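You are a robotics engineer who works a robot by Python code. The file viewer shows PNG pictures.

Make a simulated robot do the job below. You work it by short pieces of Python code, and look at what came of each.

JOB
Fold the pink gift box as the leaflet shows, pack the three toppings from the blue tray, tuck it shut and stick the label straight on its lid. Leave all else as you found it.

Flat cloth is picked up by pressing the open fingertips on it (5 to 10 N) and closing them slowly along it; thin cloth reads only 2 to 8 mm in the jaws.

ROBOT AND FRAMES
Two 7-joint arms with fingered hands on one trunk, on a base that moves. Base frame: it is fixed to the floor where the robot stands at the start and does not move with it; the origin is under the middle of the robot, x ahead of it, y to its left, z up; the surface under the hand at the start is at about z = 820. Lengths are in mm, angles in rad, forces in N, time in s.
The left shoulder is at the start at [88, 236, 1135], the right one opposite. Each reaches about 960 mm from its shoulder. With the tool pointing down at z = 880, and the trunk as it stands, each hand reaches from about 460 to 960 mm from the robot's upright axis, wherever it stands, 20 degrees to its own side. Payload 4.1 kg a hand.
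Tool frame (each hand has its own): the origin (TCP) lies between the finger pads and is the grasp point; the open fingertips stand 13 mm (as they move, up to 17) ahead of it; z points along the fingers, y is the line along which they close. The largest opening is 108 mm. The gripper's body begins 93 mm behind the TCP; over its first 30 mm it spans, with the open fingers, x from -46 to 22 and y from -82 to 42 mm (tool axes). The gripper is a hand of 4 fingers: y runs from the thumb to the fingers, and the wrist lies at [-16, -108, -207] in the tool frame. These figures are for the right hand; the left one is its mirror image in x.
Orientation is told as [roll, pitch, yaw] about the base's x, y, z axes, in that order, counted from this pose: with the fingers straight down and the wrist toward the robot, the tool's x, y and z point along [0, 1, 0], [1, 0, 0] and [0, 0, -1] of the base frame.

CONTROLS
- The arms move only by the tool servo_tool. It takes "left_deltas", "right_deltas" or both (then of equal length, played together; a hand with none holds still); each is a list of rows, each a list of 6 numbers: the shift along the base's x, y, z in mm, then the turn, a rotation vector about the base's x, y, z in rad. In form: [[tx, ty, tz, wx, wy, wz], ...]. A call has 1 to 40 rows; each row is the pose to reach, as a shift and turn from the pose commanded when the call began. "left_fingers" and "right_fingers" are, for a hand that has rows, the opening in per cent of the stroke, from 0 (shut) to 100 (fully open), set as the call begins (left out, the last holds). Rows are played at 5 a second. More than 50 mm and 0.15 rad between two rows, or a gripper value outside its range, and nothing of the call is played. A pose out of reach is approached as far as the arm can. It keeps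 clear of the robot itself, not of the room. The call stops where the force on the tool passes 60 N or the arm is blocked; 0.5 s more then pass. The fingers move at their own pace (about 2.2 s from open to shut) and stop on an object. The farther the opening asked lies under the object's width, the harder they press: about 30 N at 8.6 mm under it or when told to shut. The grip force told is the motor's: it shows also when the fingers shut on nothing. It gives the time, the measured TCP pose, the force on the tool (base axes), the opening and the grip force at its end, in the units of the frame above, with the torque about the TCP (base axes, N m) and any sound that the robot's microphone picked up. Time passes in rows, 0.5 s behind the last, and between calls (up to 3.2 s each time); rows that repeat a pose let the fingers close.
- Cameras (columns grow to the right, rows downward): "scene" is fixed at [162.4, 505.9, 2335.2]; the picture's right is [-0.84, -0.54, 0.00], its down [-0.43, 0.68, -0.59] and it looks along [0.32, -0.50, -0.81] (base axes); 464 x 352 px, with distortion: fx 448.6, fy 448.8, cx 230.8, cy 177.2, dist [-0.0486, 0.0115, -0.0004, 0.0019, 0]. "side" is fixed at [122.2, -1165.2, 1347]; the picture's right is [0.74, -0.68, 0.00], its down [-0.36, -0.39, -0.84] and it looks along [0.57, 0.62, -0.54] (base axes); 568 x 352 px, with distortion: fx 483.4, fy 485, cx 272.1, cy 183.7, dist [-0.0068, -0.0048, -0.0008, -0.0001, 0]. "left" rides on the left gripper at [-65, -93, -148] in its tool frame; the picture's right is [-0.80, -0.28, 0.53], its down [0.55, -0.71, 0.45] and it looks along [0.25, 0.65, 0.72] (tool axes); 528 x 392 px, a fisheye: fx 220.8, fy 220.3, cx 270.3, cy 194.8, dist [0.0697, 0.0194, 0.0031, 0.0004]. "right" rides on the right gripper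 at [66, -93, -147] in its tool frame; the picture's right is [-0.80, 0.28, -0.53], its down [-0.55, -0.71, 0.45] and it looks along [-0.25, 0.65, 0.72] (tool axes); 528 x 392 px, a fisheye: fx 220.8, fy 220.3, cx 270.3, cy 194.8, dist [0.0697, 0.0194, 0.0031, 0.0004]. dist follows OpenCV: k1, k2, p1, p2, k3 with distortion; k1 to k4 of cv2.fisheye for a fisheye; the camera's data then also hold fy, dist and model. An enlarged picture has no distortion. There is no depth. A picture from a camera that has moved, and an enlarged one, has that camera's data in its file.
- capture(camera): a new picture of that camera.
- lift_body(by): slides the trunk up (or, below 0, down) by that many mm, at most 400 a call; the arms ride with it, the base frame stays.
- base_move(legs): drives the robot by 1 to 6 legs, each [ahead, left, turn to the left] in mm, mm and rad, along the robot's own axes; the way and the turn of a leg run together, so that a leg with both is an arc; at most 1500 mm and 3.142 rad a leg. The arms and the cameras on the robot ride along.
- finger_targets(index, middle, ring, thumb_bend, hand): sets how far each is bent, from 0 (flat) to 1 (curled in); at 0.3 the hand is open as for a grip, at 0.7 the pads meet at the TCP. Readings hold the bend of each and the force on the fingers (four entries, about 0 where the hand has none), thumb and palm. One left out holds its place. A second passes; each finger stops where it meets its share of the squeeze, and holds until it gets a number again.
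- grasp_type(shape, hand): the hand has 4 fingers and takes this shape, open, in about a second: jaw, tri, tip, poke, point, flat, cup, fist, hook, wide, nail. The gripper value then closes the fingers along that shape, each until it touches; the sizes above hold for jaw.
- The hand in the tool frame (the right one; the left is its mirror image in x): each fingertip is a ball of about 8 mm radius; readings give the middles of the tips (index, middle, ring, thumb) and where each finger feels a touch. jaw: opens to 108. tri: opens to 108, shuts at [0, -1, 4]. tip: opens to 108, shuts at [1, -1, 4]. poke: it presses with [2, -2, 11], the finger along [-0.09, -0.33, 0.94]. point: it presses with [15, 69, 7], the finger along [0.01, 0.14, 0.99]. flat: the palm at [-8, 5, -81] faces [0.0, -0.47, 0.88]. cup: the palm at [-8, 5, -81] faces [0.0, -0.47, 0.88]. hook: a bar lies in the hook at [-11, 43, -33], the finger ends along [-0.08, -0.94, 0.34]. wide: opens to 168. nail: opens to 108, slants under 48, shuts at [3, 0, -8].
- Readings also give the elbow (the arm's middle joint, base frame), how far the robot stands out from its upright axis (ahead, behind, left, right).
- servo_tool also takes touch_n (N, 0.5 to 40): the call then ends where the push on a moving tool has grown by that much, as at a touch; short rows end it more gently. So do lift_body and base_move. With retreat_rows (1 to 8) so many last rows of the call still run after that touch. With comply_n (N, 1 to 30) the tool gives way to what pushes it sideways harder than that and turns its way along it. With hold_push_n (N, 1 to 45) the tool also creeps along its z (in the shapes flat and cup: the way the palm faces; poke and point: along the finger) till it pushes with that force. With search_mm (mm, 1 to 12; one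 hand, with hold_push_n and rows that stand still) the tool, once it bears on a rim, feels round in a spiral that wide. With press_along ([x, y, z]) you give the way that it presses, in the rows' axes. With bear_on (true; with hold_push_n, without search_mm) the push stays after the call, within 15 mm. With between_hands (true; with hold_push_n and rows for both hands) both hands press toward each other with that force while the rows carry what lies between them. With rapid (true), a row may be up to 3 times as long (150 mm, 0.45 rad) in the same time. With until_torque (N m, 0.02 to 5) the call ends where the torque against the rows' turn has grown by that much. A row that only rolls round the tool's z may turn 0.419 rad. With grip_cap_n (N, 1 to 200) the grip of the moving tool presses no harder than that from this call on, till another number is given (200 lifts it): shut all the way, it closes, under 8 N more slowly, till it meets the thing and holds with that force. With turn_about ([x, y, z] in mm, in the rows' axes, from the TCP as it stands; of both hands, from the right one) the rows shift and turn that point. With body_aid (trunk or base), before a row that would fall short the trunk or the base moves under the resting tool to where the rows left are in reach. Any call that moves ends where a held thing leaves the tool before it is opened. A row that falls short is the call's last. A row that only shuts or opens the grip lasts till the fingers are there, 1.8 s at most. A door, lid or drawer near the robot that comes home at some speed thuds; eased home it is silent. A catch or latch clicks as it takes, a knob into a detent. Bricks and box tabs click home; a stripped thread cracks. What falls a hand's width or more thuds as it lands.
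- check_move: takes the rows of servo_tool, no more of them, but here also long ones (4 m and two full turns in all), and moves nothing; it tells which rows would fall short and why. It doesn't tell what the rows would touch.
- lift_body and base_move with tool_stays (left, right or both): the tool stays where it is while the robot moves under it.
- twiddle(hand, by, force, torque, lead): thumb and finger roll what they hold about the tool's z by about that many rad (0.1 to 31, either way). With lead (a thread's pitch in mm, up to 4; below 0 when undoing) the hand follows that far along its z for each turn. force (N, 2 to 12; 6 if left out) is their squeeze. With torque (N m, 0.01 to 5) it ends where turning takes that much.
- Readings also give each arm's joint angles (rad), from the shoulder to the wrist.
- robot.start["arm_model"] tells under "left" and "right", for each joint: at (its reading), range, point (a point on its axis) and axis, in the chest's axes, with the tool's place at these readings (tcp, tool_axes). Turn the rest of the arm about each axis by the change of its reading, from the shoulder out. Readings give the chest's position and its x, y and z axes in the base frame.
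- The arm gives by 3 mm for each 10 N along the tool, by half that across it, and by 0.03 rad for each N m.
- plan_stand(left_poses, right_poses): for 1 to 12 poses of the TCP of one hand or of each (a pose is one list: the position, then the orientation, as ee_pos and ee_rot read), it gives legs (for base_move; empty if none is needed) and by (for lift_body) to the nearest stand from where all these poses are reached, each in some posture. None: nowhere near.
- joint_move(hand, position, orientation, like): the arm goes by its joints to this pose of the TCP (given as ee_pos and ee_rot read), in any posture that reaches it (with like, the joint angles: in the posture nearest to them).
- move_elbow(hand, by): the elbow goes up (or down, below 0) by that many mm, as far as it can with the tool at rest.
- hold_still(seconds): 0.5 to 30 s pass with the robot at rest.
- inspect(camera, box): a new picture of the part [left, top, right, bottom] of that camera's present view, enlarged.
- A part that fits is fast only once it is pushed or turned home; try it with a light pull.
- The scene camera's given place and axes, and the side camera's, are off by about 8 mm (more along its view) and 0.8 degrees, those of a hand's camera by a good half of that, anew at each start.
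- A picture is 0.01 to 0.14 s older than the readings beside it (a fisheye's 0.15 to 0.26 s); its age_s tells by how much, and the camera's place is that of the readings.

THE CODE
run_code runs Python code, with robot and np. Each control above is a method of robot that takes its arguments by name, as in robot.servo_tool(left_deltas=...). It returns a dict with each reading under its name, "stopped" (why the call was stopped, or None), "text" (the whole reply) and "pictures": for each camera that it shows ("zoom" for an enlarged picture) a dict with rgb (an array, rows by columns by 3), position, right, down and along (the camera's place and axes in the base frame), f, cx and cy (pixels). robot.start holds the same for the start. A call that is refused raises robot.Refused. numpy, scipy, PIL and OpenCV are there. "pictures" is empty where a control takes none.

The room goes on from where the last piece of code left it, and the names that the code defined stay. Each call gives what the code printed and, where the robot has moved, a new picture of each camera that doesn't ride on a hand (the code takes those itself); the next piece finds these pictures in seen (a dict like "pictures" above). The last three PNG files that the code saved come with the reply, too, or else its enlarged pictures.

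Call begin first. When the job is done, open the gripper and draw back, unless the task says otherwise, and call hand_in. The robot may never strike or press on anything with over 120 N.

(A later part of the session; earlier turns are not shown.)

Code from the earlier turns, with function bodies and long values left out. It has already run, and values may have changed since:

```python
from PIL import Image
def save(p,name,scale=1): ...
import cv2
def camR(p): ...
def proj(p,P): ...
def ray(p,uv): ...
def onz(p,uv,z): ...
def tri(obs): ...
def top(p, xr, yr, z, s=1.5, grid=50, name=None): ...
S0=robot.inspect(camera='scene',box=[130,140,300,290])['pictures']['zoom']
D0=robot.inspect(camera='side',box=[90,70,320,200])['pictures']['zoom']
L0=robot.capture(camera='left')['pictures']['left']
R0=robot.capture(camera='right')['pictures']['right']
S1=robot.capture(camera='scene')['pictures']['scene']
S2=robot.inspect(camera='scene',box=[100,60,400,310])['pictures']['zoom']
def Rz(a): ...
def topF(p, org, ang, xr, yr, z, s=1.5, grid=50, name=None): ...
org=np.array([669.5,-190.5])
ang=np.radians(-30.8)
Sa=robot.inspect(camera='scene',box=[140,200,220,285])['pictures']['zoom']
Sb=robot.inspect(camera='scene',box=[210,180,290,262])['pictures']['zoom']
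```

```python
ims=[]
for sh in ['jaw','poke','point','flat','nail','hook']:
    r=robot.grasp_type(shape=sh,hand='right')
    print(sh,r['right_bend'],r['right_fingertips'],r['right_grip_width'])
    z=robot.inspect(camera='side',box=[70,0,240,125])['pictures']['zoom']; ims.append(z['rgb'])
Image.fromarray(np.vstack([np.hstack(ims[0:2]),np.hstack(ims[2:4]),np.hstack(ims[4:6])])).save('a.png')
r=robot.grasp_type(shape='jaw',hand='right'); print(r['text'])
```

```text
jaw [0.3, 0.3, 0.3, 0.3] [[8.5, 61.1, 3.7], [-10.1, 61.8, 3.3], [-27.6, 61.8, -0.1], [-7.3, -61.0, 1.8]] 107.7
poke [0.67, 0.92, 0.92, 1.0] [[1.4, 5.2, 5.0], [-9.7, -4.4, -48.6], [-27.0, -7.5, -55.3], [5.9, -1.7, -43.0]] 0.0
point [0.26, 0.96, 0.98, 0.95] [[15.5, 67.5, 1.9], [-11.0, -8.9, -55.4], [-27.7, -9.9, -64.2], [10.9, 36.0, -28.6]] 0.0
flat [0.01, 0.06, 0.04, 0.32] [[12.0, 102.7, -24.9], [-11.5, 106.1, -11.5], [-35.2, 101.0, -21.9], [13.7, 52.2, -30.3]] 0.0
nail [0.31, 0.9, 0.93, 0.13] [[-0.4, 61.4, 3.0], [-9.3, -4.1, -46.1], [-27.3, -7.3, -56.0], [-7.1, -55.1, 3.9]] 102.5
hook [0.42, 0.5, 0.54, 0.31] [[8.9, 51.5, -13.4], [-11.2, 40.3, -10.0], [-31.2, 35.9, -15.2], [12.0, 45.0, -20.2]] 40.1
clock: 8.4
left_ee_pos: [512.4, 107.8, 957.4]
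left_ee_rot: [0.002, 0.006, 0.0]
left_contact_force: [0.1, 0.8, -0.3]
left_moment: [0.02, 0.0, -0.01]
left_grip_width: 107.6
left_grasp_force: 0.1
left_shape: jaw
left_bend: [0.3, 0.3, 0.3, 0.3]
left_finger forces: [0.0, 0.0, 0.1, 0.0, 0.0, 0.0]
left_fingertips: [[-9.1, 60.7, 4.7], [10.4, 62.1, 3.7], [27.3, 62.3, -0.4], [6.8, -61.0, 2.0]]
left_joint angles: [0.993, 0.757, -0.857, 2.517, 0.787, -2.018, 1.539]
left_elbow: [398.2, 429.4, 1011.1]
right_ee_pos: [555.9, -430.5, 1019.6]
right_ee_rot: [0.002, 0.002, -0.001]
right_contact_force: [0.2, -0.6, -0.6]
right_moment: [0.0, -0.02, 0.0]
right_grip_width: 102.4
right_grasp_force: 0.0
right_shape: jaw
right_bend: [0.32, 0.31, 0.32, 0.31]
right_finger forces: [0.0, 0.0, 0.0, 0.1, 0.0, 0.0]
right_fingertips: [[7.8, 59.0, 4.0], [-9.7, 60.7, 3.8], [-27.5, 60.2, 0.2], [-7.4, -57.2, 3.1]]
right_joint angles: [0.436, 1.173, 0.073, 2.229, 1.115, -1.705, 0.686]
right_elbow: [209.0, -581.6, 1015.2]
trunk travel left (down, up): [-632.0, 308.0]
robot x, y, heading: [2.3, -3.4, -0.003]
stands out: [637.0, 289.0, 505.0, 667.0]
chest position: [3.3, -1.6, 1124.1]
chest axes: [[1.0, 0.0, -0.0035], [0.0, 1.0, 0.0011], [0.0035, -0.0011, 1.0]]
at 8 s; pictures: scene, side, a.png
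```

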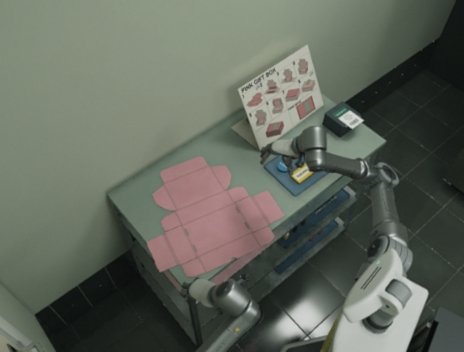

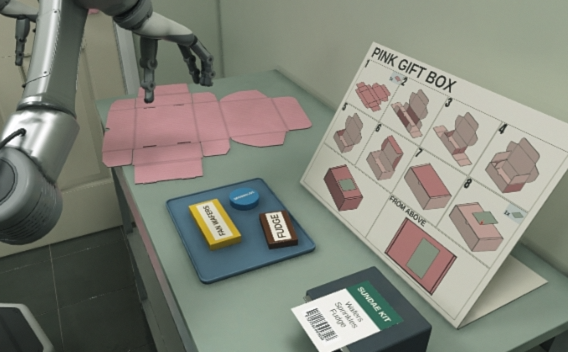

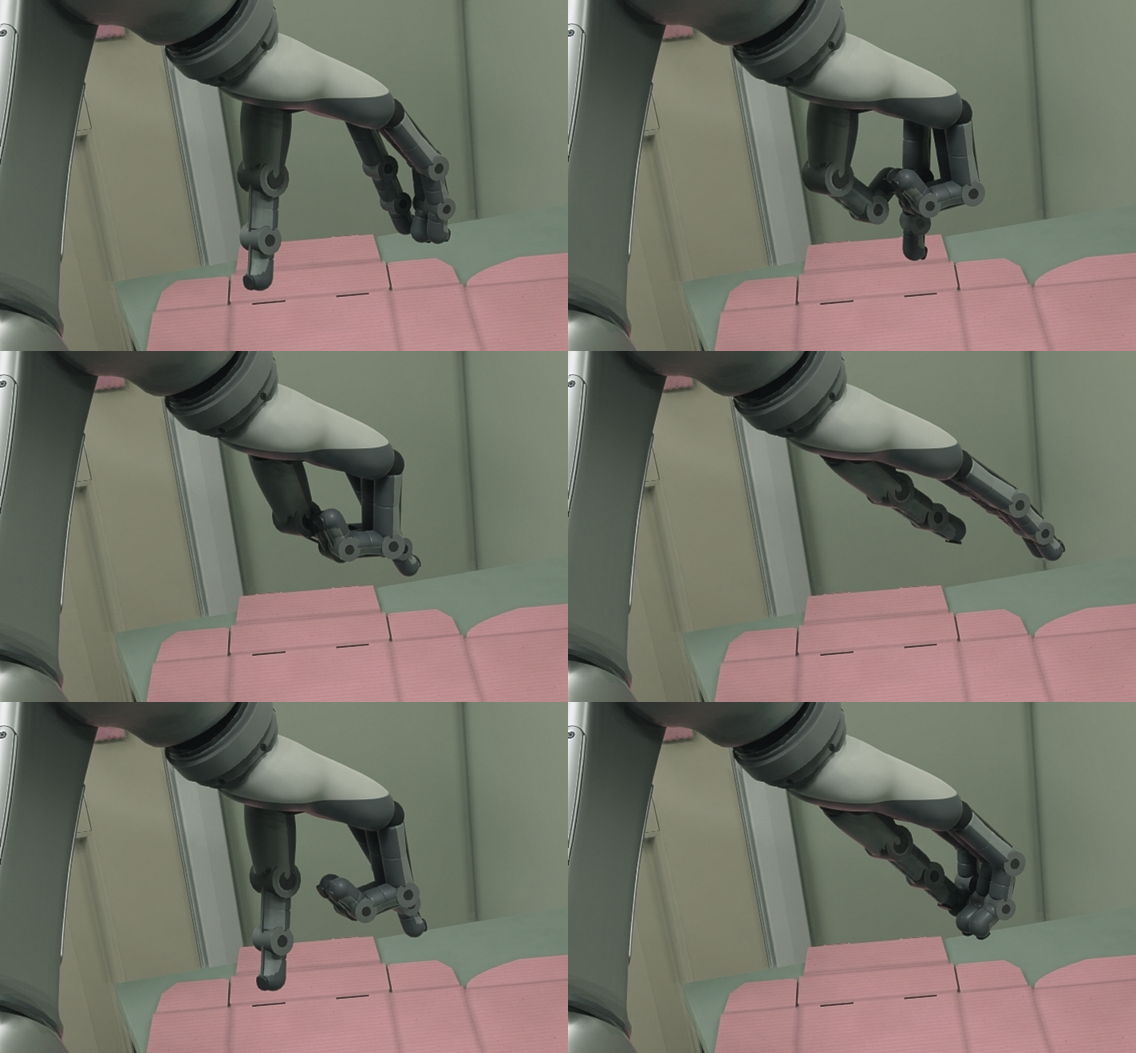

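```python
lib = r'''
import numpy as np, cv2
from scipy.spatial.transform import Rotation as Rot, Slerp
R0t=np.array([[0,1,0],[1,0,0],[0,0,-1.]]).T
def Rx(a): c,s=np.cos(a),np.sin(a); return np.array([[1,0,0],[0,c,-s],[0,s,c]])
def Ry(a): c,s=np.cos(a),np.sin(a); return np.array([[c,0,s],[0,1,0],[-s,0,c]])
rad=np.radians; deg=np.degrees
def rpy2R(e): return Rz(e[2])@Ry(e[1])@Rx(e[0])@R0t
def R2rpy(R): return Rot.from_matrix(R@R0t.T).as_euler('xyz')
ST={}
def upd(r):
    for k,v in r.items():
        if k not in('pictures',): ST[k]=v
    return r
def pose(h): return np.array(ST[h+'_ee_pos'],float), rpy2R(ST[h+'_ee_rot'])
def tips(h):
    p,R=pose(h); return p+np.array(ST[h+'_fingertips'])@R.T
def brief(r,hs=('left','right')):
    s='t=%.1f stop=%s'%(r.get('clock',-1),r.get('stopped'))
    for h in hs:
        s+='\n %s p=%s rpy=%s F=%s M=%s w=%s ff=%s'%(h[0],r[h+'_ee_pos'],np.round(deg(r[h+'_ee_rot']),1).tolist(),r[h+'_contact_force'],r[h+'_moment'],r[h+'_grip_width'],r[h+'_finger forces'])
    std=set(robot.start.keys())
    for k,v in r.items():
        if k not in std and k not in('pictures',): s+='\n  %s: %s'%(k,v)
    for l in r['text'].split('\n'):
        if not any(l.startswith(k+':') for k in r.keys()) and l.strip(): s+='\n  > '+l
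    print(s)
def interp(P0,P1,step=30,rstep=0.12,n=None):
    (p0,Ra),(p1,Rb)=P0,P1
    w=Rot.from_matrix(Rb@Ra.T).as_rotvec()
    if n is None: n=max(1,int(np.ceil(max(np.linalg.norm(p1-p0)/step,np.linalg.norm(w)/rstep))))
    return [(p0+(p1-p0)*i/n,Rot.from_rotvec(w*i/n).as_matrix()@Ra) for i in range(1,n+1)]
def dens(P0,way,step=30,rstep=0.12):
    out=[]; a=P0
    for b in way:
        b=(np.array(b[0],float),b[1]); out+=interp(a,b,step,rstep); a=b
    return out
def rows(P0,path): return [np.r_[p-P0[0],Rot.from_matrix(R@P0[1].T).as_rotvec()].round(4).tolist() for p,R in path]
def play(left=None,right=None,base=None,quiet=False,**kw):
    # left/right: dense lists of absolute poses
    paths={h:v for h,v in(('left',left),('right',right)) if v}
    n=max(len(v) for v in paths.values())
    for h in paths: paths[h]=list(paths[h])+[paths[h][-1]]*(n-len(paths[h]))
    ref={h:(base[h] if base and h in base else pose(h)) for h in paths}
    for i in range(0,n,40):
        a={h+'_deltas':rows(ref[h],paths[h][i:i+40]) for h in paths}
        r=upd(robot.servo_tool(**a,**kw))
        if r['stopped']: break
        ref={h:paths[h][min(i+39,n-1)] for h in paths}
    if not quiet: brief(r)
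    return r
def go(h,way,step=30,rstep=0.12,**kw):
    if isinstance(way,tuple): way=[way]
    return play(**{h:dens(pose(h),way,step,rstep)},**kw)
def chk(h,way):
    if isinstance(way,tuple): way=[way]
    r=robot.check_move(**{h+'_deltas':rows(pose(h),[(np.array(p,float),R) for p,R in way])}); print(h,'check:',r['text']); return r
def rel(h,d,w=(0,0,0),n=1,quiet=False,**kw):
    r=upd(robot.servo_tool(**{h+'_deltas':[(np.r_[d,w]*(i+1)/n).tolist() for i in range(n)]},**kw))
    if not quiet: brief(r)
    return r
AM=robot.start['arm_model']
def fk(h,q):
    m=AM[h]; R=np.eye(3); t=np.zeros(3); pts=[]; ax=[]
    for i in range(7):
        a=np.array(m['axis'][i]); a=a/np.linalg.norm(a); p=np.array(m['point'][i])
        pts.append(R@p+t); ax.append(R@a)
        Ri=Rot.from_rotvec(a*(q[i]-m['at'][i])).as_matrix()
        t=R@(p-Ri@p)+t; R=R@Ri
    return R@np.array(m['tcp'])+t, R@np.array(m['tool_axes']).T, np.array(pts), np.array(ax)
def chest(): return np.array(ST['chest position'],float), np.array(ST['chest axes'],float).T
def ik(h,P,q0=None,ch=None,it=150,margin=0.06):
    c,C=ch if ch is not None else chest(); pt=C.T@(P[0]-c); Rt=C.T@P[1]
    rg=np.array(AM[h]['range']); lo,hi=rg[:,0]+margin,rg[:,1]-margin
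    q=np.clip(np.array(ST[h+'_joint angles'] if q0 is None else q0,float),lo,hi)
    for k in range(it):
        p,R,pts,ax=fk(h,q); e=np.r_[(pt-p)/300,Rot.from_matrix(Rt@R.T).as_rotvec()]
        if np.linalg.norm(e)<2e-3: break
        J=np.vstack([np.cross(ax,p-pts).T/300,ax.T]); W=np.ones(7)
        for _ in range(3):
            Jw=J*W; dq=Jw.T@np.linalg.solve(Jw@Jw.T+1e-3*np.eye(6),e)
            bad=((q<=lo+1e-6)&(dq<0))|((q>=hi-1e-6)&(dq>0))
            if not bad.any(): break
            W[bad]=0
        dq*=min(1,0.3/(np.abs(dq).max()+1e-9)); q=np.clip(q+dq,lo,hi)
    p,R,pts,ax=fk(h,q)
    return q,np.linalg.norm(pt-p),np.linalg.norm(Rot.from_matrix(Rt@R.T).as_rotvec()),pts@C.T+c
class Fr:
    def __init__(s,o,a,z=820.): s.o=np.array([o[0],o[1],z],float); s.a=a; s.R=Rz(a)
    def P(s,u,v=None,w=None):
        x=np.array(u,float) if v is None else np.array([u,v,w],float)
        return s.o+x@s.R.T
    def inv(s,p): return (np.array(p,float)-s.o)@s.R
    def ori(s,yaw=0,pitch=0,roll=0): return s.R@Rz(rad(yaw))@Ry(rad(pitch))@Rx(rad(roll))@R0t
def at(pt,R,off): return (np.array(pt,float)-R@np.array(off,float),R)
def cap(c): return robot.capture(camera=c)['pictures'][c]
def zoomP(c,P,half=60,asp=None):
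    p=cap(c); uv=proj(p,P)[0]; H,W=p['rgb'].shape[:2]; hx=half; hy=half*H/W
    x=np.clip(uv[0],hx,W-hx); y=np.clip(uv[1],hy,H-hy)
    return robot.inspect(camera=c,box=[int(x-hx),int(y-hy),int(x+hx),int(y+hy)])['pictures']['zoom']
'''
open('lib.py','w').write(lib); exec(lib)
upd(robot.hold_still(seconds=0.5))
for h in('left','right'):
    p,R,pts,ax=fk(h,ST[h+'_joint angles']); c,C=chest(); print(C@p+c,pose(h)[0],(pts@C.T+c).round())
B=Fr((669.5-2.5*np.cos(ang),-190.5-2.5*np.sin(ang)),ang)
T=Fr((605,82),rad(-17.2))
print(B.o,T.inv(B.o))
```

```text
[507.60744627 108.46225942 958.46257707] [512.4 107.8 957.4] [[  69.  165. 1124.]
 [  88.  236. 1134.]
 [ 174.  301. 1095.]
 [ 395.  429. 1009.]
 [ 401.  325. 1045.]
 [ 399.  124. 1165.]
 [ 432.  124. 1121.]]
[ 550.70112168 -429.87255283 1021.58665769] [ 555.9 -430.4 1019.6] [[  69. -166. 1124.]
 [  79. -239. 1126.]
 [ 110. -343. 1088.]
 [ 210. -582. 1015.]
 [ 290. -537. 1076.]
 [ 442. -446. 1228.]
 [ 475. -446. 1184.]]
[ 667.35260026 -189.21989284  820.        ] [ 139.76599549 -240.65232917    0.        ]
at 9 s; pictures: scene, side
```

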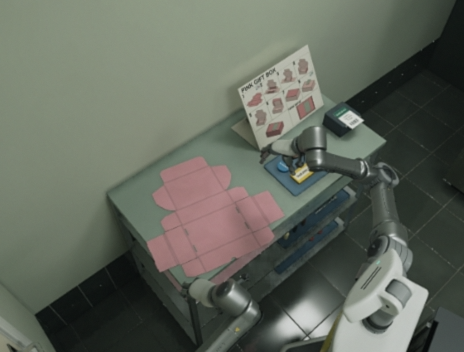

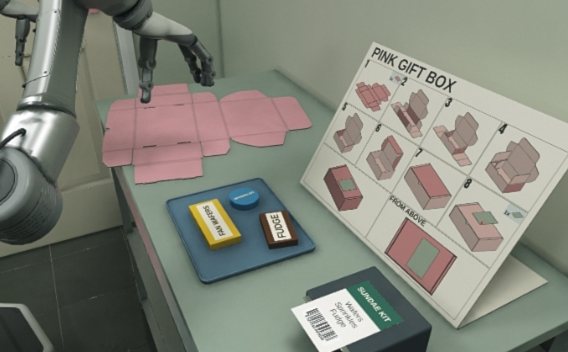

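```python
print(onz(S1,[[35,313],[78,350]],0).round(), onz(S1,[[437,307],[421,324]],800).round())
def drive_to(x,y,h,**kw):
    X,Y,H=ST['robot x, y, heading']; d=Rz(-H)@np.array([x-X,y-Y,0]); dh=h-H
    legs=[]
    if np.hypot(d[0],d[1])>3: legs.append([float(d[0]),float(d[1]),0.])
    if abs(dh)>0.01: legs.append([0.,0.,float(dh)])
    r=upd(robot.base_move(legs=legs,**kw)); print(r['stopped'],r['robot x, y, heading'],r['stands out']); return r
r=upd(robot.lift_body(by=100)); brief(r)
p=B.P(-720,0,0); r=drive_to(p[0],p[1],B.a); brief(r)
```

```text
[[1478.  388.    0.]
 [1149.  404.    0.]] [[-156. -350.  800.]
 [-128. -261.  800.]]
t=10.7 stop=None
 l p=[511.5, 107.4, 1056.7] rpy=[0.1, 0.3, 0.0] F=[-0.1, 1.0, 0.0] M=[0.01, -0.01, 0.03] w=107.6 ff=[0.0, 0.0, 0.0, 0.0, 0.1, 0.0]
 r p=[556.3, -432.0, 1117.0] rpy=[0.1, 0.2, -0.1] F=[-0.3, 0.6, -0.4] M=[0.02, 0.03, 0.01] w=105.8 ff=[0.1, 0.1, 0.0, 0.0, 0.1, 0.1]
stopped in leg 1: the robot was blocked (the scanner: something stands in an arm's way); the commanded pose is now the measured one [46.3, 180.9, -0.002] [637.0, 289.0, 505.0, 668.0]
t=16.7 stop=stopped in leg 1: the robot was blocked (the scanner: something stands in an arm's way); the commanded pose is now the measured one
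 l p=[555.5, 286.0, 1058.2] rpy=[0.1, 0.3, 0.0] F=[-0.5, 0.3, -0.2] M=[-0.02, -0.01, 0.02] w=107.6 ff=[0.0, 0.0, 0.0, 0.0, 0.0, 0.0]
 r p=[600.2, -253.2, 1118.0] rpy=[0.1, 0.1, -0.1] F=[0.4, 0.8, -0.2] M=[0.0, 0.02, 0.0] w=105.8 ff=[0.1, 0.0, 0.0, 0.0, 0.1, 0.0]
  stops so far: 1
  stopped in leg 1: the robot was blocked (the scanner: something stands in an arm's way); the commanded pose is now the measured one
at 17 s; pictures: scene, side
```

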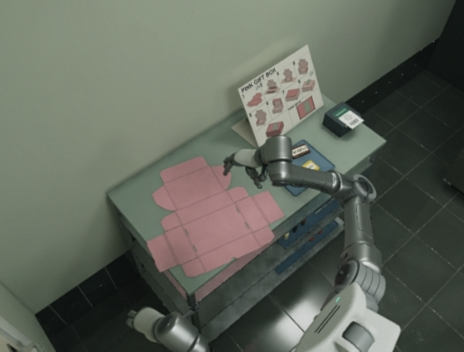

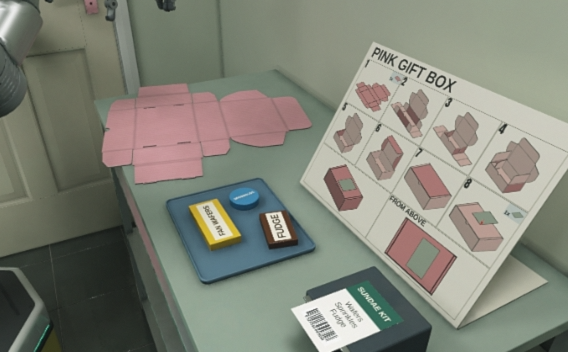

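```python
D=cap('side'); print(onz(D,[[0,260],[60,246],[118,233]],0).round())
save(cap('left'),'a.png',1.6); save(cap('right'),'b.png',1.6); save(cap('scene'),'c.png',2)
print(ST['left_elbow'],ST['right_elbow'])
```

```text
[[321. 729.   0.]
 [543. 649.   0.]
 [771. 562.   0.]]
[439.8, 606.4, 1110.1] [255.8, -405.1, 1114.8]
at 17 s; pictures: a.png, b.png, c.png
```

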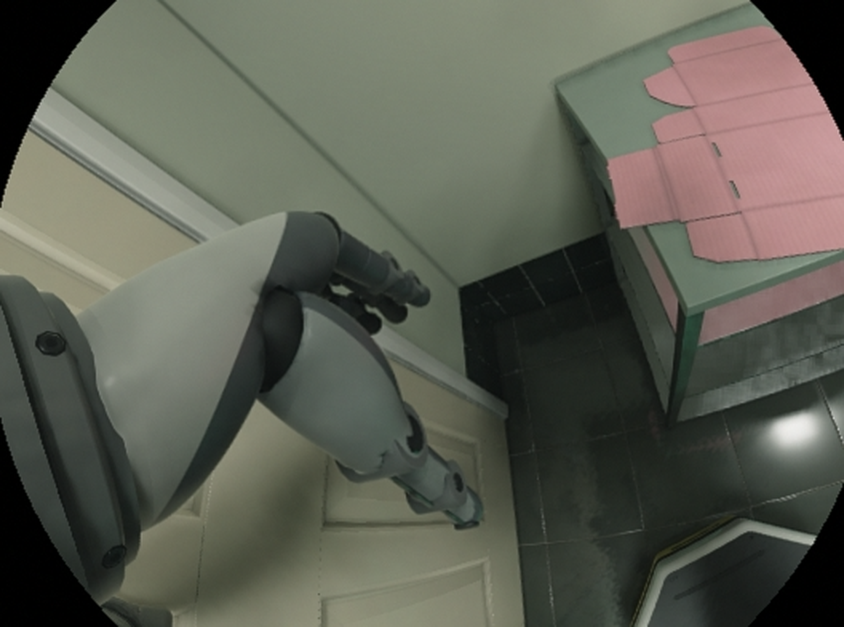

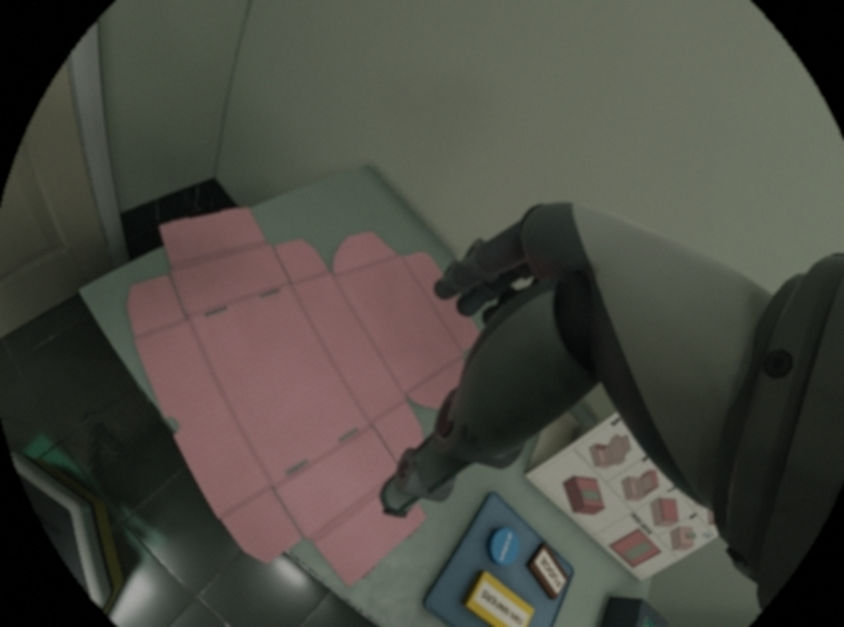

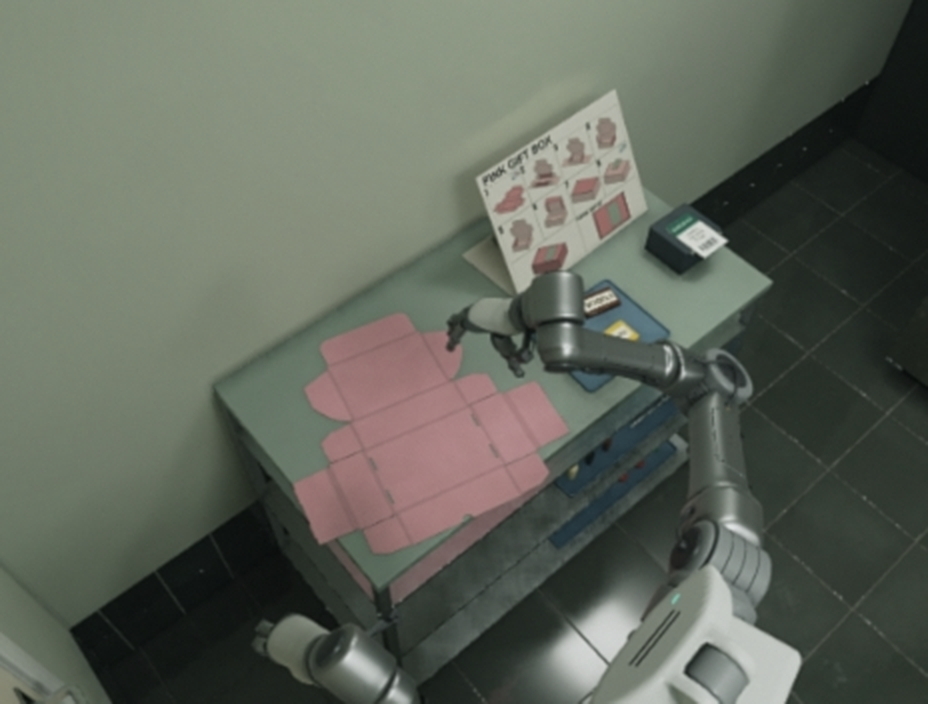

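```python
p=T.P(-540,-260,0); print(p)
r=drive_to(p[0],p[1],T.a); brief(r); print(T.inv(ST['left_elbow']),T.inv(ST['right_elbow']))
save(cap('left'),'a.png',1.6); save(cap('right'),'b.png',1.6)
```

```text
[ 12.26559144  -6.69002713 820.        ]
None [11.0, -11.4, -0.293] [637.0, 289.0, 506.0, 667.0]
t=19.4 stop=None
 l p=[533.2, -57.4, 1056.0] rpy=[0.2, 0.1, -16.8] F=[0.3, 0.3, -0.8] M=[-0.01, 0.03, 0.03] w=107.6 ff=[0.0, 0.1, 0.0, 0.1, 0.0, 0.1]
 r p=[417.3, -585.7, 1118.6] rpy=[0.1, 0.2, -16.9] F=[-0.4, 1.3, 0.4] M=[0.01, -0.02, -0.02] w=105.8 ff=[0.0, 0.0, 0.0, 0.0, 0.0, 0.0]
  stops so far: 1
[-144.22283497  166.28885673  290.5       ] [-327.82568876 -848.59107808  295.2       ]
at 19 s; pictures: scene, side, a.png, b.png
```

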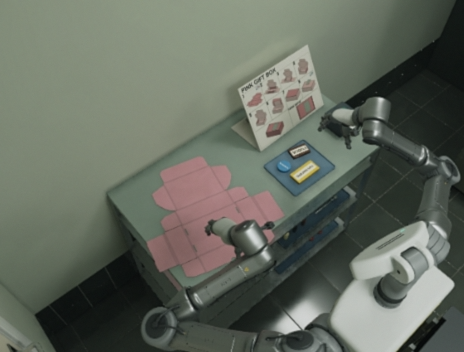

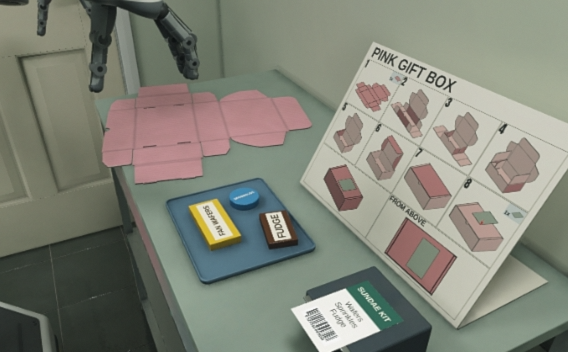

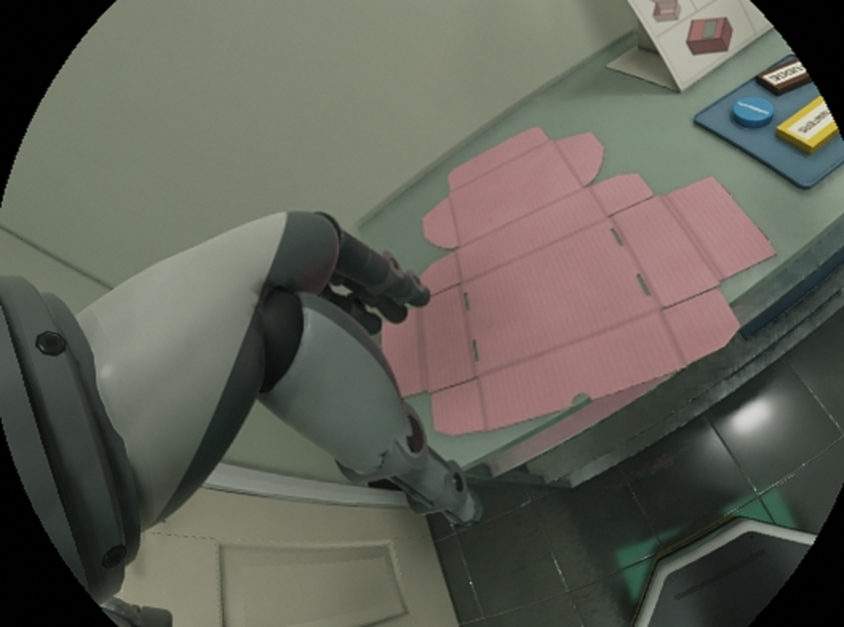

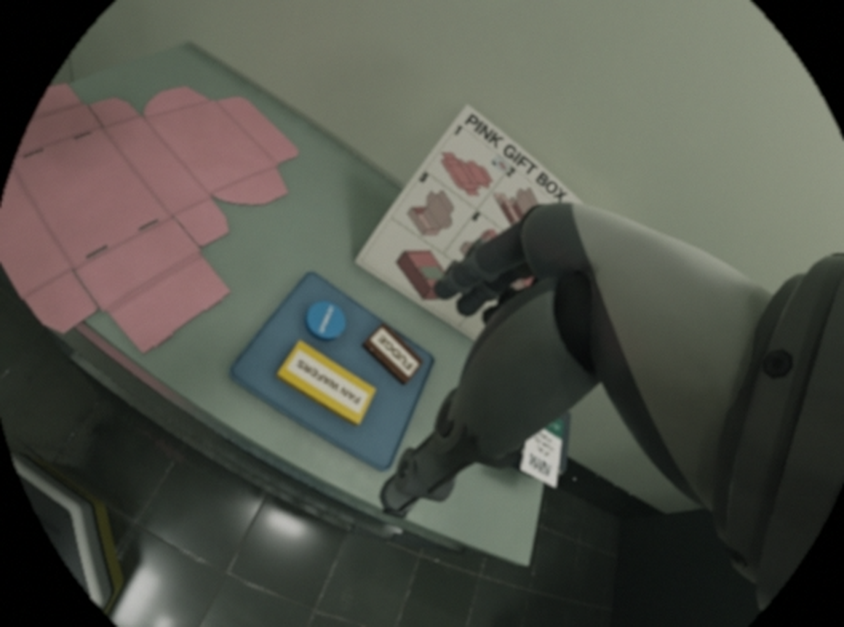

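```python
def elb():
    return 'elbows T: L%s R%s'%(T.inv(ST['left_elbow']).round().tolist(),T.inv(ST['right_elbow']).round().tolist())
views=[]
def snap(h):
    upd(robot.hold_still(seconds=0.5)); p=cap(h); views.append((h,p,pose(h))); return p
snap('left'); snap('right')
Lp=[(T.P(60,-120,130),T.ori(0)),(T.P(200,-90,130),T.ori(-35)),(T.P(250,-120,200),T.ori(-60,10)),(T.P(130,-130,110),T.ori(-30,25)),(T.P(40,-60,200),T.ori(-15,0))]
for P in Lp:
    q,e1,e2,pts=ik('left',P); print(round(e1,1),round(e2,3),T.inv(pts[3]).round())
    r=go('left',P,step=40,quiet=True); print(r['stopped'],(pose('left')[0]-P[0]).round(1),elb()); snap('left')
Image.fromarray(np.vstack([np.hstack([v[1]['rgb'] for v in views[2:4]]),np.hstack([v[1]['rgb'] for v in views[4:6]])])).save('a.png')
```

```text
0.0 0.0 [-186.  196.  251.]
None [-0.5  0.3 -0.5] elbows T: L[-183.0, 208.0, 277.0] R[-326.0, -848.0, 300.0]
0.0 0.0 [-151.  196.  339.]
None [-1.7 -0.6  1.9] elbows T: L[-151.0, 199.0, 336.0] R[-327.0, -849.0, 293.0]
0.1 0.0 [-84.  91. 406.]
None [ 1.   0.7 -0.2] elbows T: L[-89.0, 96.0, 400.0] R[-327.0, -849.0, 293.0]
0.2 0.001 [-107.  138.  369.]
None [ 2.2  1.7 -2.5] elbows T: L[-110.0, 142.0, 368.0] R[-324.0, -848.0, 294.0]
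0.0 0.0 [-228.  283.  399.]
None [-2.1  0.4  2.4] elbows T: L[-232.0, 284.0, 400.0] R[-326.0, -847.0, 295.0]
at 31 s; pictures: scene, side, a.png
```

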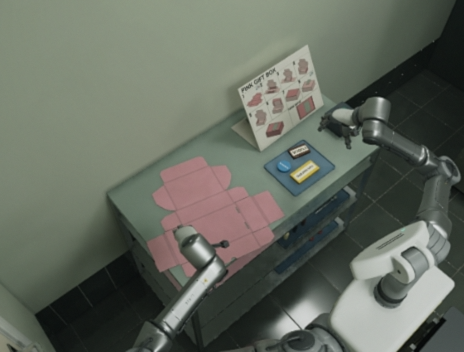

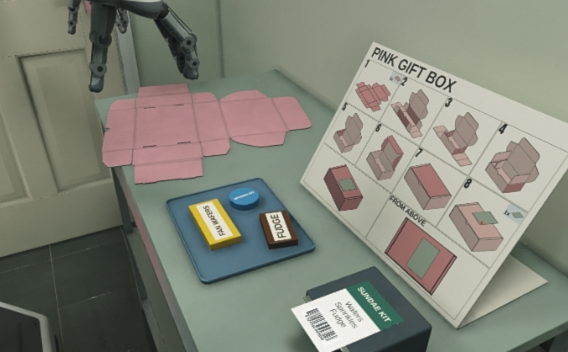

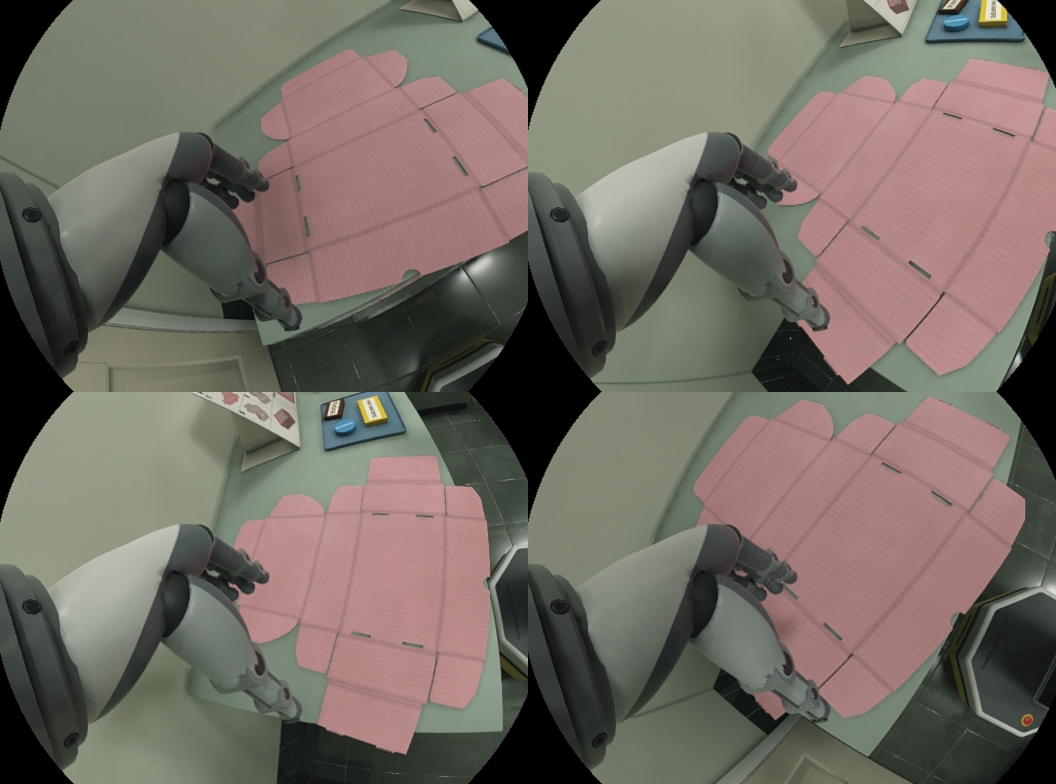

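```python
Rp=[(T.P(20,-440,220),T.ori(10)),(T.P(60,-370,130),T.ori(0)),(T.P(170,-400,130),T.ori(35)),(T.P(200,-380,200),T.ori(55,10)),(T.P(100,-370,110),T.ori(25,25)),(T.P(30,-480,200),T.ori(15,0))]
for P in Rp:
    q,e1,e2,pts=ik('right',P); print(round(e1,1),round(e2,3),T.inv(pts[3]).round())
    r=go('right',P,step=40,quiet=True); print(r['stopped'],(pose('right')[0]-P[0]).round(1),elb()); snap('right')
Image.fromarray(np.vstack([np.hstack([v[1]['rgb'] for v in views[8:10]]),np.hstack([v[1]['rgb'] for v in views[10:12]])])).save('a.png')
```

```text
0.0 0.0 [-202. -732.  235.]
None [-1.1  2.8  0.1] elbows T: L[-232.0, 284.0, 400.0] R[-201.0, -739.0, 242.0]
0.0 0.0 [-181. -666.  196.]
None [ 2.3 -0.2  0.4] elbows T: L[-232.0, 284.0, 400.0] R[-178.0, -665.0, 198.0]
0.1 0.0 [-157. -701.  265.]
None [-1.2 -1.7 -1.7] elbows T: L[-233.0, 287.0, 400.0] R[-159.0, -702.0, 255.0]
0.1 0.0 [ -98. -643.  344.]
None [ 1.1 -1.2  4.6] elbows T: L[-233.0, 287.0, 400.0] R[-100.0, -646.0, 339.0]
0.0 0.0 [-119. -650.  286.]
None [-1.6  1.  -1.2] elbows T: L[-233.0, 284.0, 398.0] R[-119.0, -656.0, 284.0]
0.0 0.0 [-239. -804.  306.]
None [-0.2 -1.4 -0.3] elbows T: L[-233.0, 284.0, 398.0] R[-240.0, -804.0, 300.0]
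at 45 s; pictures: scene, side, a.png
```

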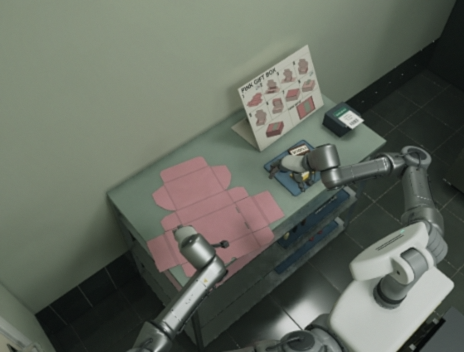

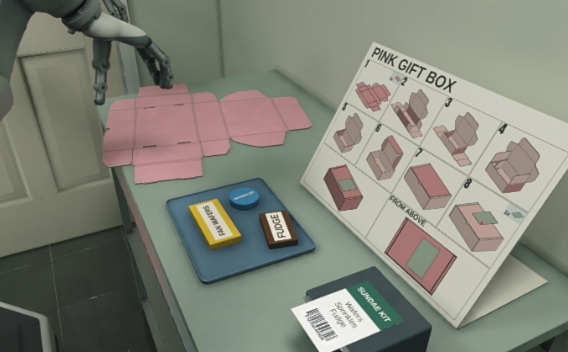

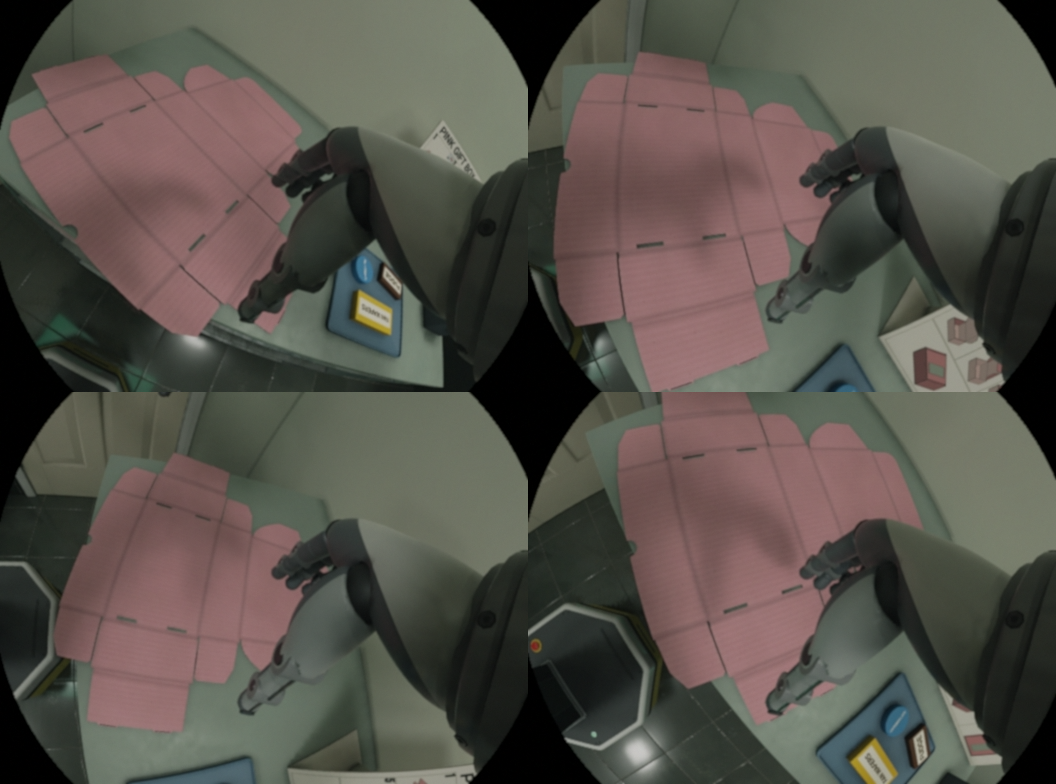

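```python
from scipy.optimize import least_squares
F0=Fr(org,ang,822.)
feat=[(37,110),(-41.5,110),(37,-109),(-41.5,-109),(-137,0),(126,183),(126,-183),(-130,183),(-130,-183),(66,264),(66,-263),(-71,264),(-71,-263),(261,167),(261,-167),(146,108),(146,-108),(350,95),(350,-94),(288,104),(288,-104),(74,185),(74,-185),(-78,185),(-78,-185)]
def red(rgb):
    a=rgb.astype(np.float32)+4; return (a[...,0]-a[...,1])/(a[...,0]+a[...,1])
def patch(p,F,u,v,half,s=2.,w=0):
    g=np.arange(-half*s,half*s+1)/s; U,V=np.meshgrid(u+g,v+g,indexing='ij')
    uv=proj(p,F.P(np.c_[U.ravel(),V.ravel(),np.full(U.size,w)])).astype(np.float32)
    H,W=p['rgb'].shape[:2]
    ok=(uv[:,0]>0)&(uv[:,0]<W-1)&(uv[:,1]>0)&(uv[:,1]<H-1)
    return cv2.remap(red(p['rgb']),uv[:,0].reshape(U.shape),uv[:,1].reshape(U.shape),cv2.INTER_LINEAR),ok.mean()
def match(p,F,u,v,half=20,srch=22,s=2.,Fref=F0):
    t,_=patch(S0,Fref,u,v,half,s); im,ok=patch(p,F,u,v,half+srch,s)
    if ok<0.9: return None
    t=cv2.GaussianBlur(t,(0,0),2); im=cv2.GaussianBlur(im,(0,0),1.5)
    c=cv2.matchTemplate(im,t,cv2.TM_CCOEFF_NORMED); i,j=np.unravel_index(c.argmax(),c.shape)
    if i in(0,c.shape[0]-1) or j in(0,c.shape[1]-1): return None
    di=0.5*(c[i-1,j]-c[i+1,j])/(c[i-1,j]-2*c[i,j]+c[i+1,j]); dj=0.5*(c[i,j-1]-c[i,j+1])/(c[i,j-1]-2*c[i,j]+c[i,j+1])
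    du,dv=(i+di)/s-srch,(j+dj)/s-srch
    return proj(p,F.P(u+du,v+dv,0))[0],c.max(),(du,dv)
allv=views+[('scene',S0,None),('side',D0,None)]
obs=[]
for k,(h,p,ps) in enumerate(allv):
    ms=[(j,match(p,F0,u,v)) for j,(u,v) in enumerate(feat)]
    ms=[(j,m) for j,m in ms if m is not None and m[1]>0.88]
    obs+=[(k,j,m[0]) for j,m in ms]
    print(k,h,len(ms),np.round(np.median([m[2] for j,m in ms],0),1))
def corr(p,h,x,Rt=None):
    q=dict(p); C=camR(p).T
    q['position']=np.array(p['position'])+C@x[:3]; C2=C@Rot.from_rotvec(x[3:]).as_matrix()
    q['right'],q['down'],q['along']=C2.T; return q
names=['left','right','scene','side']
def resid(x):
    cs={n:x[6*i:6*i+6] for i,n in enumerate(names)}; z=x[24]; XY=x[25:].reshape(-1,2)
    out=[]
    for k,(h,p,ps) in enumerate(allv):
        o=[(j,uv) for kk,j,uv in obs if kk==k]; js=[j for j,_ in o]
        e=onz(corr(p,h,cs[h]),[uv for _,uv in o],z)[:,:2]-XY[js]
        out.append(e.ravel()/1.0)
    for n in names:
        s=(5,0.009) if n in('left','right') else (9,0.014)
        out.append(cs[n][:3]/s[0]); out.append(cs[n][3:]/s[1])
    return np.concatenate(out)
x0=np.r_[np.zeros(24),822,np.array([F0.P(u,v,0)[:2] for u,v in feat]).ravel()]
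sol=least_squares(resid,x0,loss='soft_l1',x_scale='jac')
x=sol.x; CAL={n:x[6*i:6*i+6] for i,n in enumerate(names)}
for n in names: print(n,CAL[n][:3].round(1),deg(CAL[n][3:]).round(2))
print('z',x[24],'rms',np.sqrt(np.mean(sol.fun[:-24]**2)),np.median(np.abs(sol.fun[:-24])))
XY=x[25:].reshape(-1,2); print((F0.inv(np.c_[XY,np.full(len(XY),822)])[:,:2]-np.array(feat)).round(1).tolist())
```

```text
0 left 24 [-0.6 -1. ]
1 right 17 [ 3.6 14. ]
2 left 18 [ 0.4 -1.5]
3 left 16 [-3.  -3.9]
4 left 22 [-4.9 -0.3]
5 left 16 [-0.5 -2.5]
6 left 24 [-0.1 -2.9]
7 right 23 [ 2.3 10.5]
8 right 21 [ 2.  10.4]
9 right 20 [-5.  11.8]
10 right 19 [-8.   9.7]
11 right 16 [-1.5 11.6]
12 right 23 [ 1.2 10.8]
13 scene 25 [0. 0.]
14 side 9 [-4.  17.1]
left [-0.8 -0.1  6.5] [-0.15  0.24  0.45]
right [3.1 4.2 5.4] [-0.39 -0.4  -0.44]
scene [-7.9 -5.8  6.2] [-0.33  0.27  0.04]
side [-4.8  1.7 -4.9] [-0.42  0.33  0.41]
z 821.2214238292974 rms 1.6947838294464999 0.5320294970476311
[[-2.9, 0.6], [-2.5, 0.7], [-3.8, 1.7], [-3.1, 1.7], [-2.1, 1.4], [-3.5, 0.5], [-4.7, 1.9], [-1.8, 1.2], [-2.2, 2.1], [-3.0, 0.7], [-4.4, 2.1], [-1.1, 1.7], [-2.6, 1.9], [-4.5, -0.0], [-5.8, 2.2], [-4.3, -0.6], [-4.6, 1.2], [-5.5, 0.0], [-6.2, 1.2], [-6.0, -0.3], [-6.3, 0.9], [-3.4, -0.1], [-4.2, 2.0], [-1.7, 0.8], [-3.1, 1.9]]
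at 45 s; pictures: none, as the robot has not moved
```

```python
def cap(c): return corr(robot.capture(camera=c)['pictures'][c],c,CAL[c])
def zbox(c,box): return corr(robot.inspect(camera=c,box=[int(b) for b in box])['pictures']['zoom'],c,CAL[c])
def zoomP(c,P,half=60):
    p=cap(c); uv=proj(p,P)[0]; H,W=p['rgb'].shape[:2]; hx=half; hy=half*H/W
    x=np.clip(uv[0],hx,W-hx); y=np.clip(uv[1],hy,H-hy)
    return zbox(c,[x-hx,y-hy,x+hx,y+hy])
def topB(p,F,ur,vr,w=0,s=1.5,grid=20,name=None): return topF(p,F.o,F.a,ur,vr,F.o[2]+w,s,grid,name)
B=Fr(F0.P(-5.3,1.7,0),rad(-30.94),820.)
S3=zbox('scene',[100,60,400,310])
topB(S3,T,(-60,620),(-1150,60),0,s=0.9,grid=50,name='a.png')
topB(corr(views[4][1],'left',CAL['left']),T,(-40,200),(-300,60),0,s=2.5,grid=20,name='b.png')
def feas(h,way,dch=(0,0,0),q0=None,show=True):
    c,C=chest(); ch=(c+T.R@np.array(dch,float),C); q=np.array(ST[h+'_joint angles']) if q0 is None else q0
    p0,R0_,_,_=fk(h,q); a=(C@p0+ch[0],C@R0_); rg=np.array(AM[h]['range']); ok=True
    for b in way:
        worst=0; vm=-1e9
        for P in interp(a,b,40,0.15):
            q,e1,e2,pts=ik(h,P,q,ch); worst=max(worst,e1+e2*300); vm=max(vm,T.inv(pts[3])[1])
        a=b; ok&=worst<3
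        if show: print(' ',h[0],T.inv(b[0]).round().tolist(),'err %.0f'%worst,'elbow',T.inv(pts[3]).round().tolist(),'wrist',T.inv(pts[5]).round().tolist(),'q',q.round(2).tolist())
    return q,ok
B1=Fr(T.P(100,-220,0),T.a)
for dch in[(0,0,0),(-80,0,0),(-80,0,-100)]:
    print(dch)
    feas('left',[(B1.P(25,0,120),B1.ori(-75)),(B1.P(25,0,12),B1.ori(-75))],dch)
    Rr=B1.ori(20,-5)
    feas('right',[at(B1.P(-170,-50,100),Rr,(-11,106,-11)),at(B1.P(-170,-50,-25),Rr,(-11,106,-11)),at(B1.P(-56,-50,50),Rr,(-11,106,-11))],dch)
```

```text
(0, 0, 0)
  l [125.0, -220.0, 120.0] err 0 elbow [-112.0, 146.0, 367.0] wrist [113.0, -111.0, 327.0] q [1.26, 0.79, -1.26, 1.69, 1.57, -0.85, -0.23]
  l [125.0, -220.0, 12.0] err 0 elbow [-118.0, 128.0, 307.0] wrist [113.0, -111.0, 219.0] q [1.13, 0.69, -1.32, 1.56, 1.49, -0.74, -0.32]
  r [-172.0, -295.0, 80.0] err 26 elbow [-536.0, -354.0, 56.0] wrist [-283.0, -351.0, 276.0] q [-0.29, -0.34, -0.81, 2.45, -0.54, -1.66, -0.11]
  r [-172.0, -295.0, -45.0] err 0 elbow [-600.0, -413.0, 53.0] wrist [-285.0, -354.0, 152.0] q [-0.45, -0.17, -0.73, 2.24, -0.41, -1.23, 0.0]
  r [-58.0, -295.0, 30.0] err 0 elbow [-450.0, -377.0, 41.0] wrist [-171.0, -354.0, 227.0] q [-0.03, -0.3, -0.5, 2.17, -0.31, -1.53, -0.06]
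(-80, 0, 0)
  l [125.0, -220.0, 120.0] err 0 elbow [-167.0, 85.0, 363.0] wrist [113.0, -111.0, 327.0] q [1.31, 0.62, -1.2, 1.28, 1.74, -0.95, -0.52]
  l [125.0, -220.0, 12.0] err 0 elbow [-174.0, 59.0, 304.0] wrist [113.0, -111.0, 219.0] q [1.19, 0.51, -1.22, 1.12, 1.71, -0.86, -0.67]
  r [-172.0, -295.0, 80.0] err 1 elbow [-398.0, -583.0, 56.0] wrist [-285.0, -354.0, 277.0] q [0.33, 0.3, -0.92, 2.4, -0.05, -1.79, 0.75]
  r [-172.0, -295.0, -45.0] err 0 elbow [-466.0, -617.0, 44.0] wrist [-285.0, -354.0, 152.0] q [0.16, 0.37, -1.0, 2.15, -0.18, -1.37, 0.79]
  r [-58.0, -295.0, 30.0] err 0 elbow [-356.0, -596.0, 80.0] wrist [-171.0, -354.0, 227.0] q [0.44, 0.34, -0.82, 2.06, 0.1, -1.47, 0.72]
(-80, 0, -100)
  l [125.0, -220.0, 120.0] err 0 elbow [-165.0, 91.0, 310.0] wrist [113.0, -111.0, 327.0] q [1.41, 0.67, -1.11, 1.32, 1.77, -1.09, -0.45]
  l [125.0, -220.0, 12.0] err 0 elbow [-169.0, 84.0, 252.0] wrist [113.0, -111.0, 219.0] q [1.28, 0.61, -1.16, 1.27, 1.7, -0.97, -0.53]
  r [-172.0, -295.0, 80.0] err 41 elbow [-286.0, -590.0, 28.0] wrist [-254.0, -343.0, 259.0] q [0.65, 0.37, -0.89, 2.45, 0.26, -1.95, 0.97]
  r [-172.0, -295.0, -45.0] err 6 elbow [-537.0, -398.0, -66.0] wrist [-285.0, -354.0, 152.0] q [-0.04, -0.24, -0.62, 2.29, -0.34, -1.64, 0.03]
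  r [-58.0, -295.0, 30.0] err 0 elbow [-393.0, -375.0, -26.0] wrist [-171.0, -354.0, 227.0] q [0.39, -0.29, -0.32, 2.1, -0.21, -1.79, 0.01]
at 45 s; pictures: a.png, b.png
```

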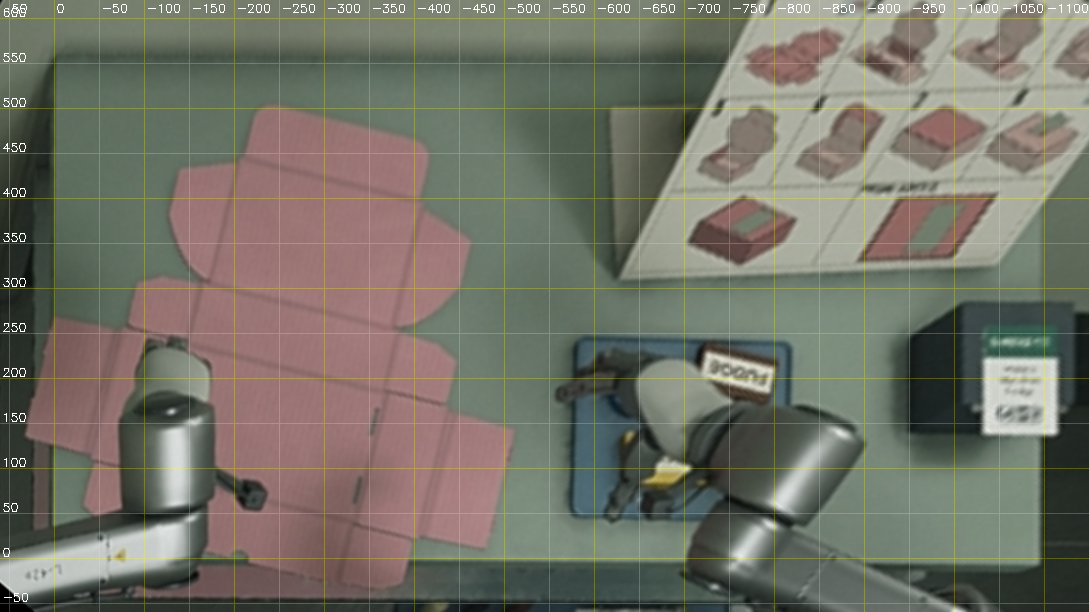

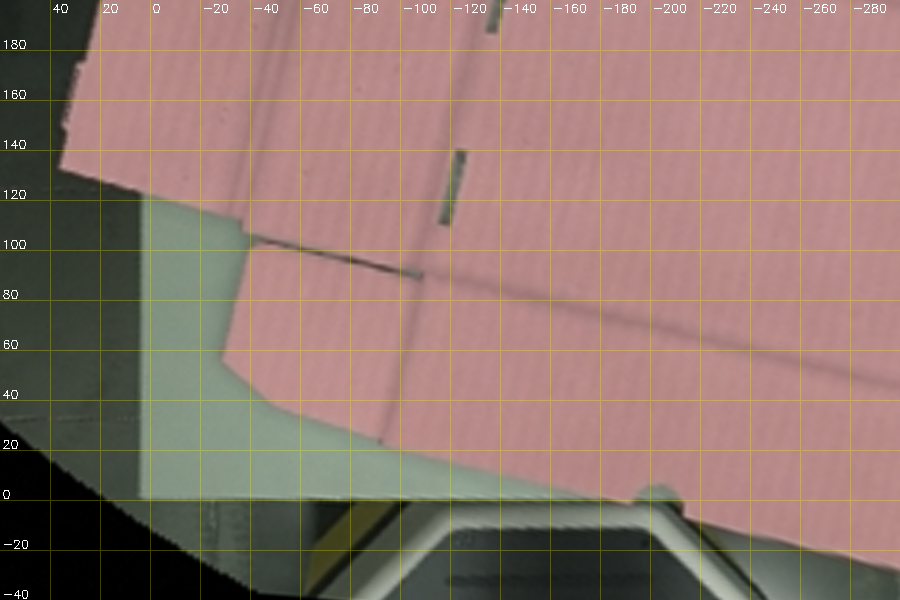

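```python
T=Fr(T.P(1,4,0),rad(-17.55))
save(zbox('scene',[300,225,464,352]),'a.png',2)
```

```text
at 45 s; pictures: a.png
```

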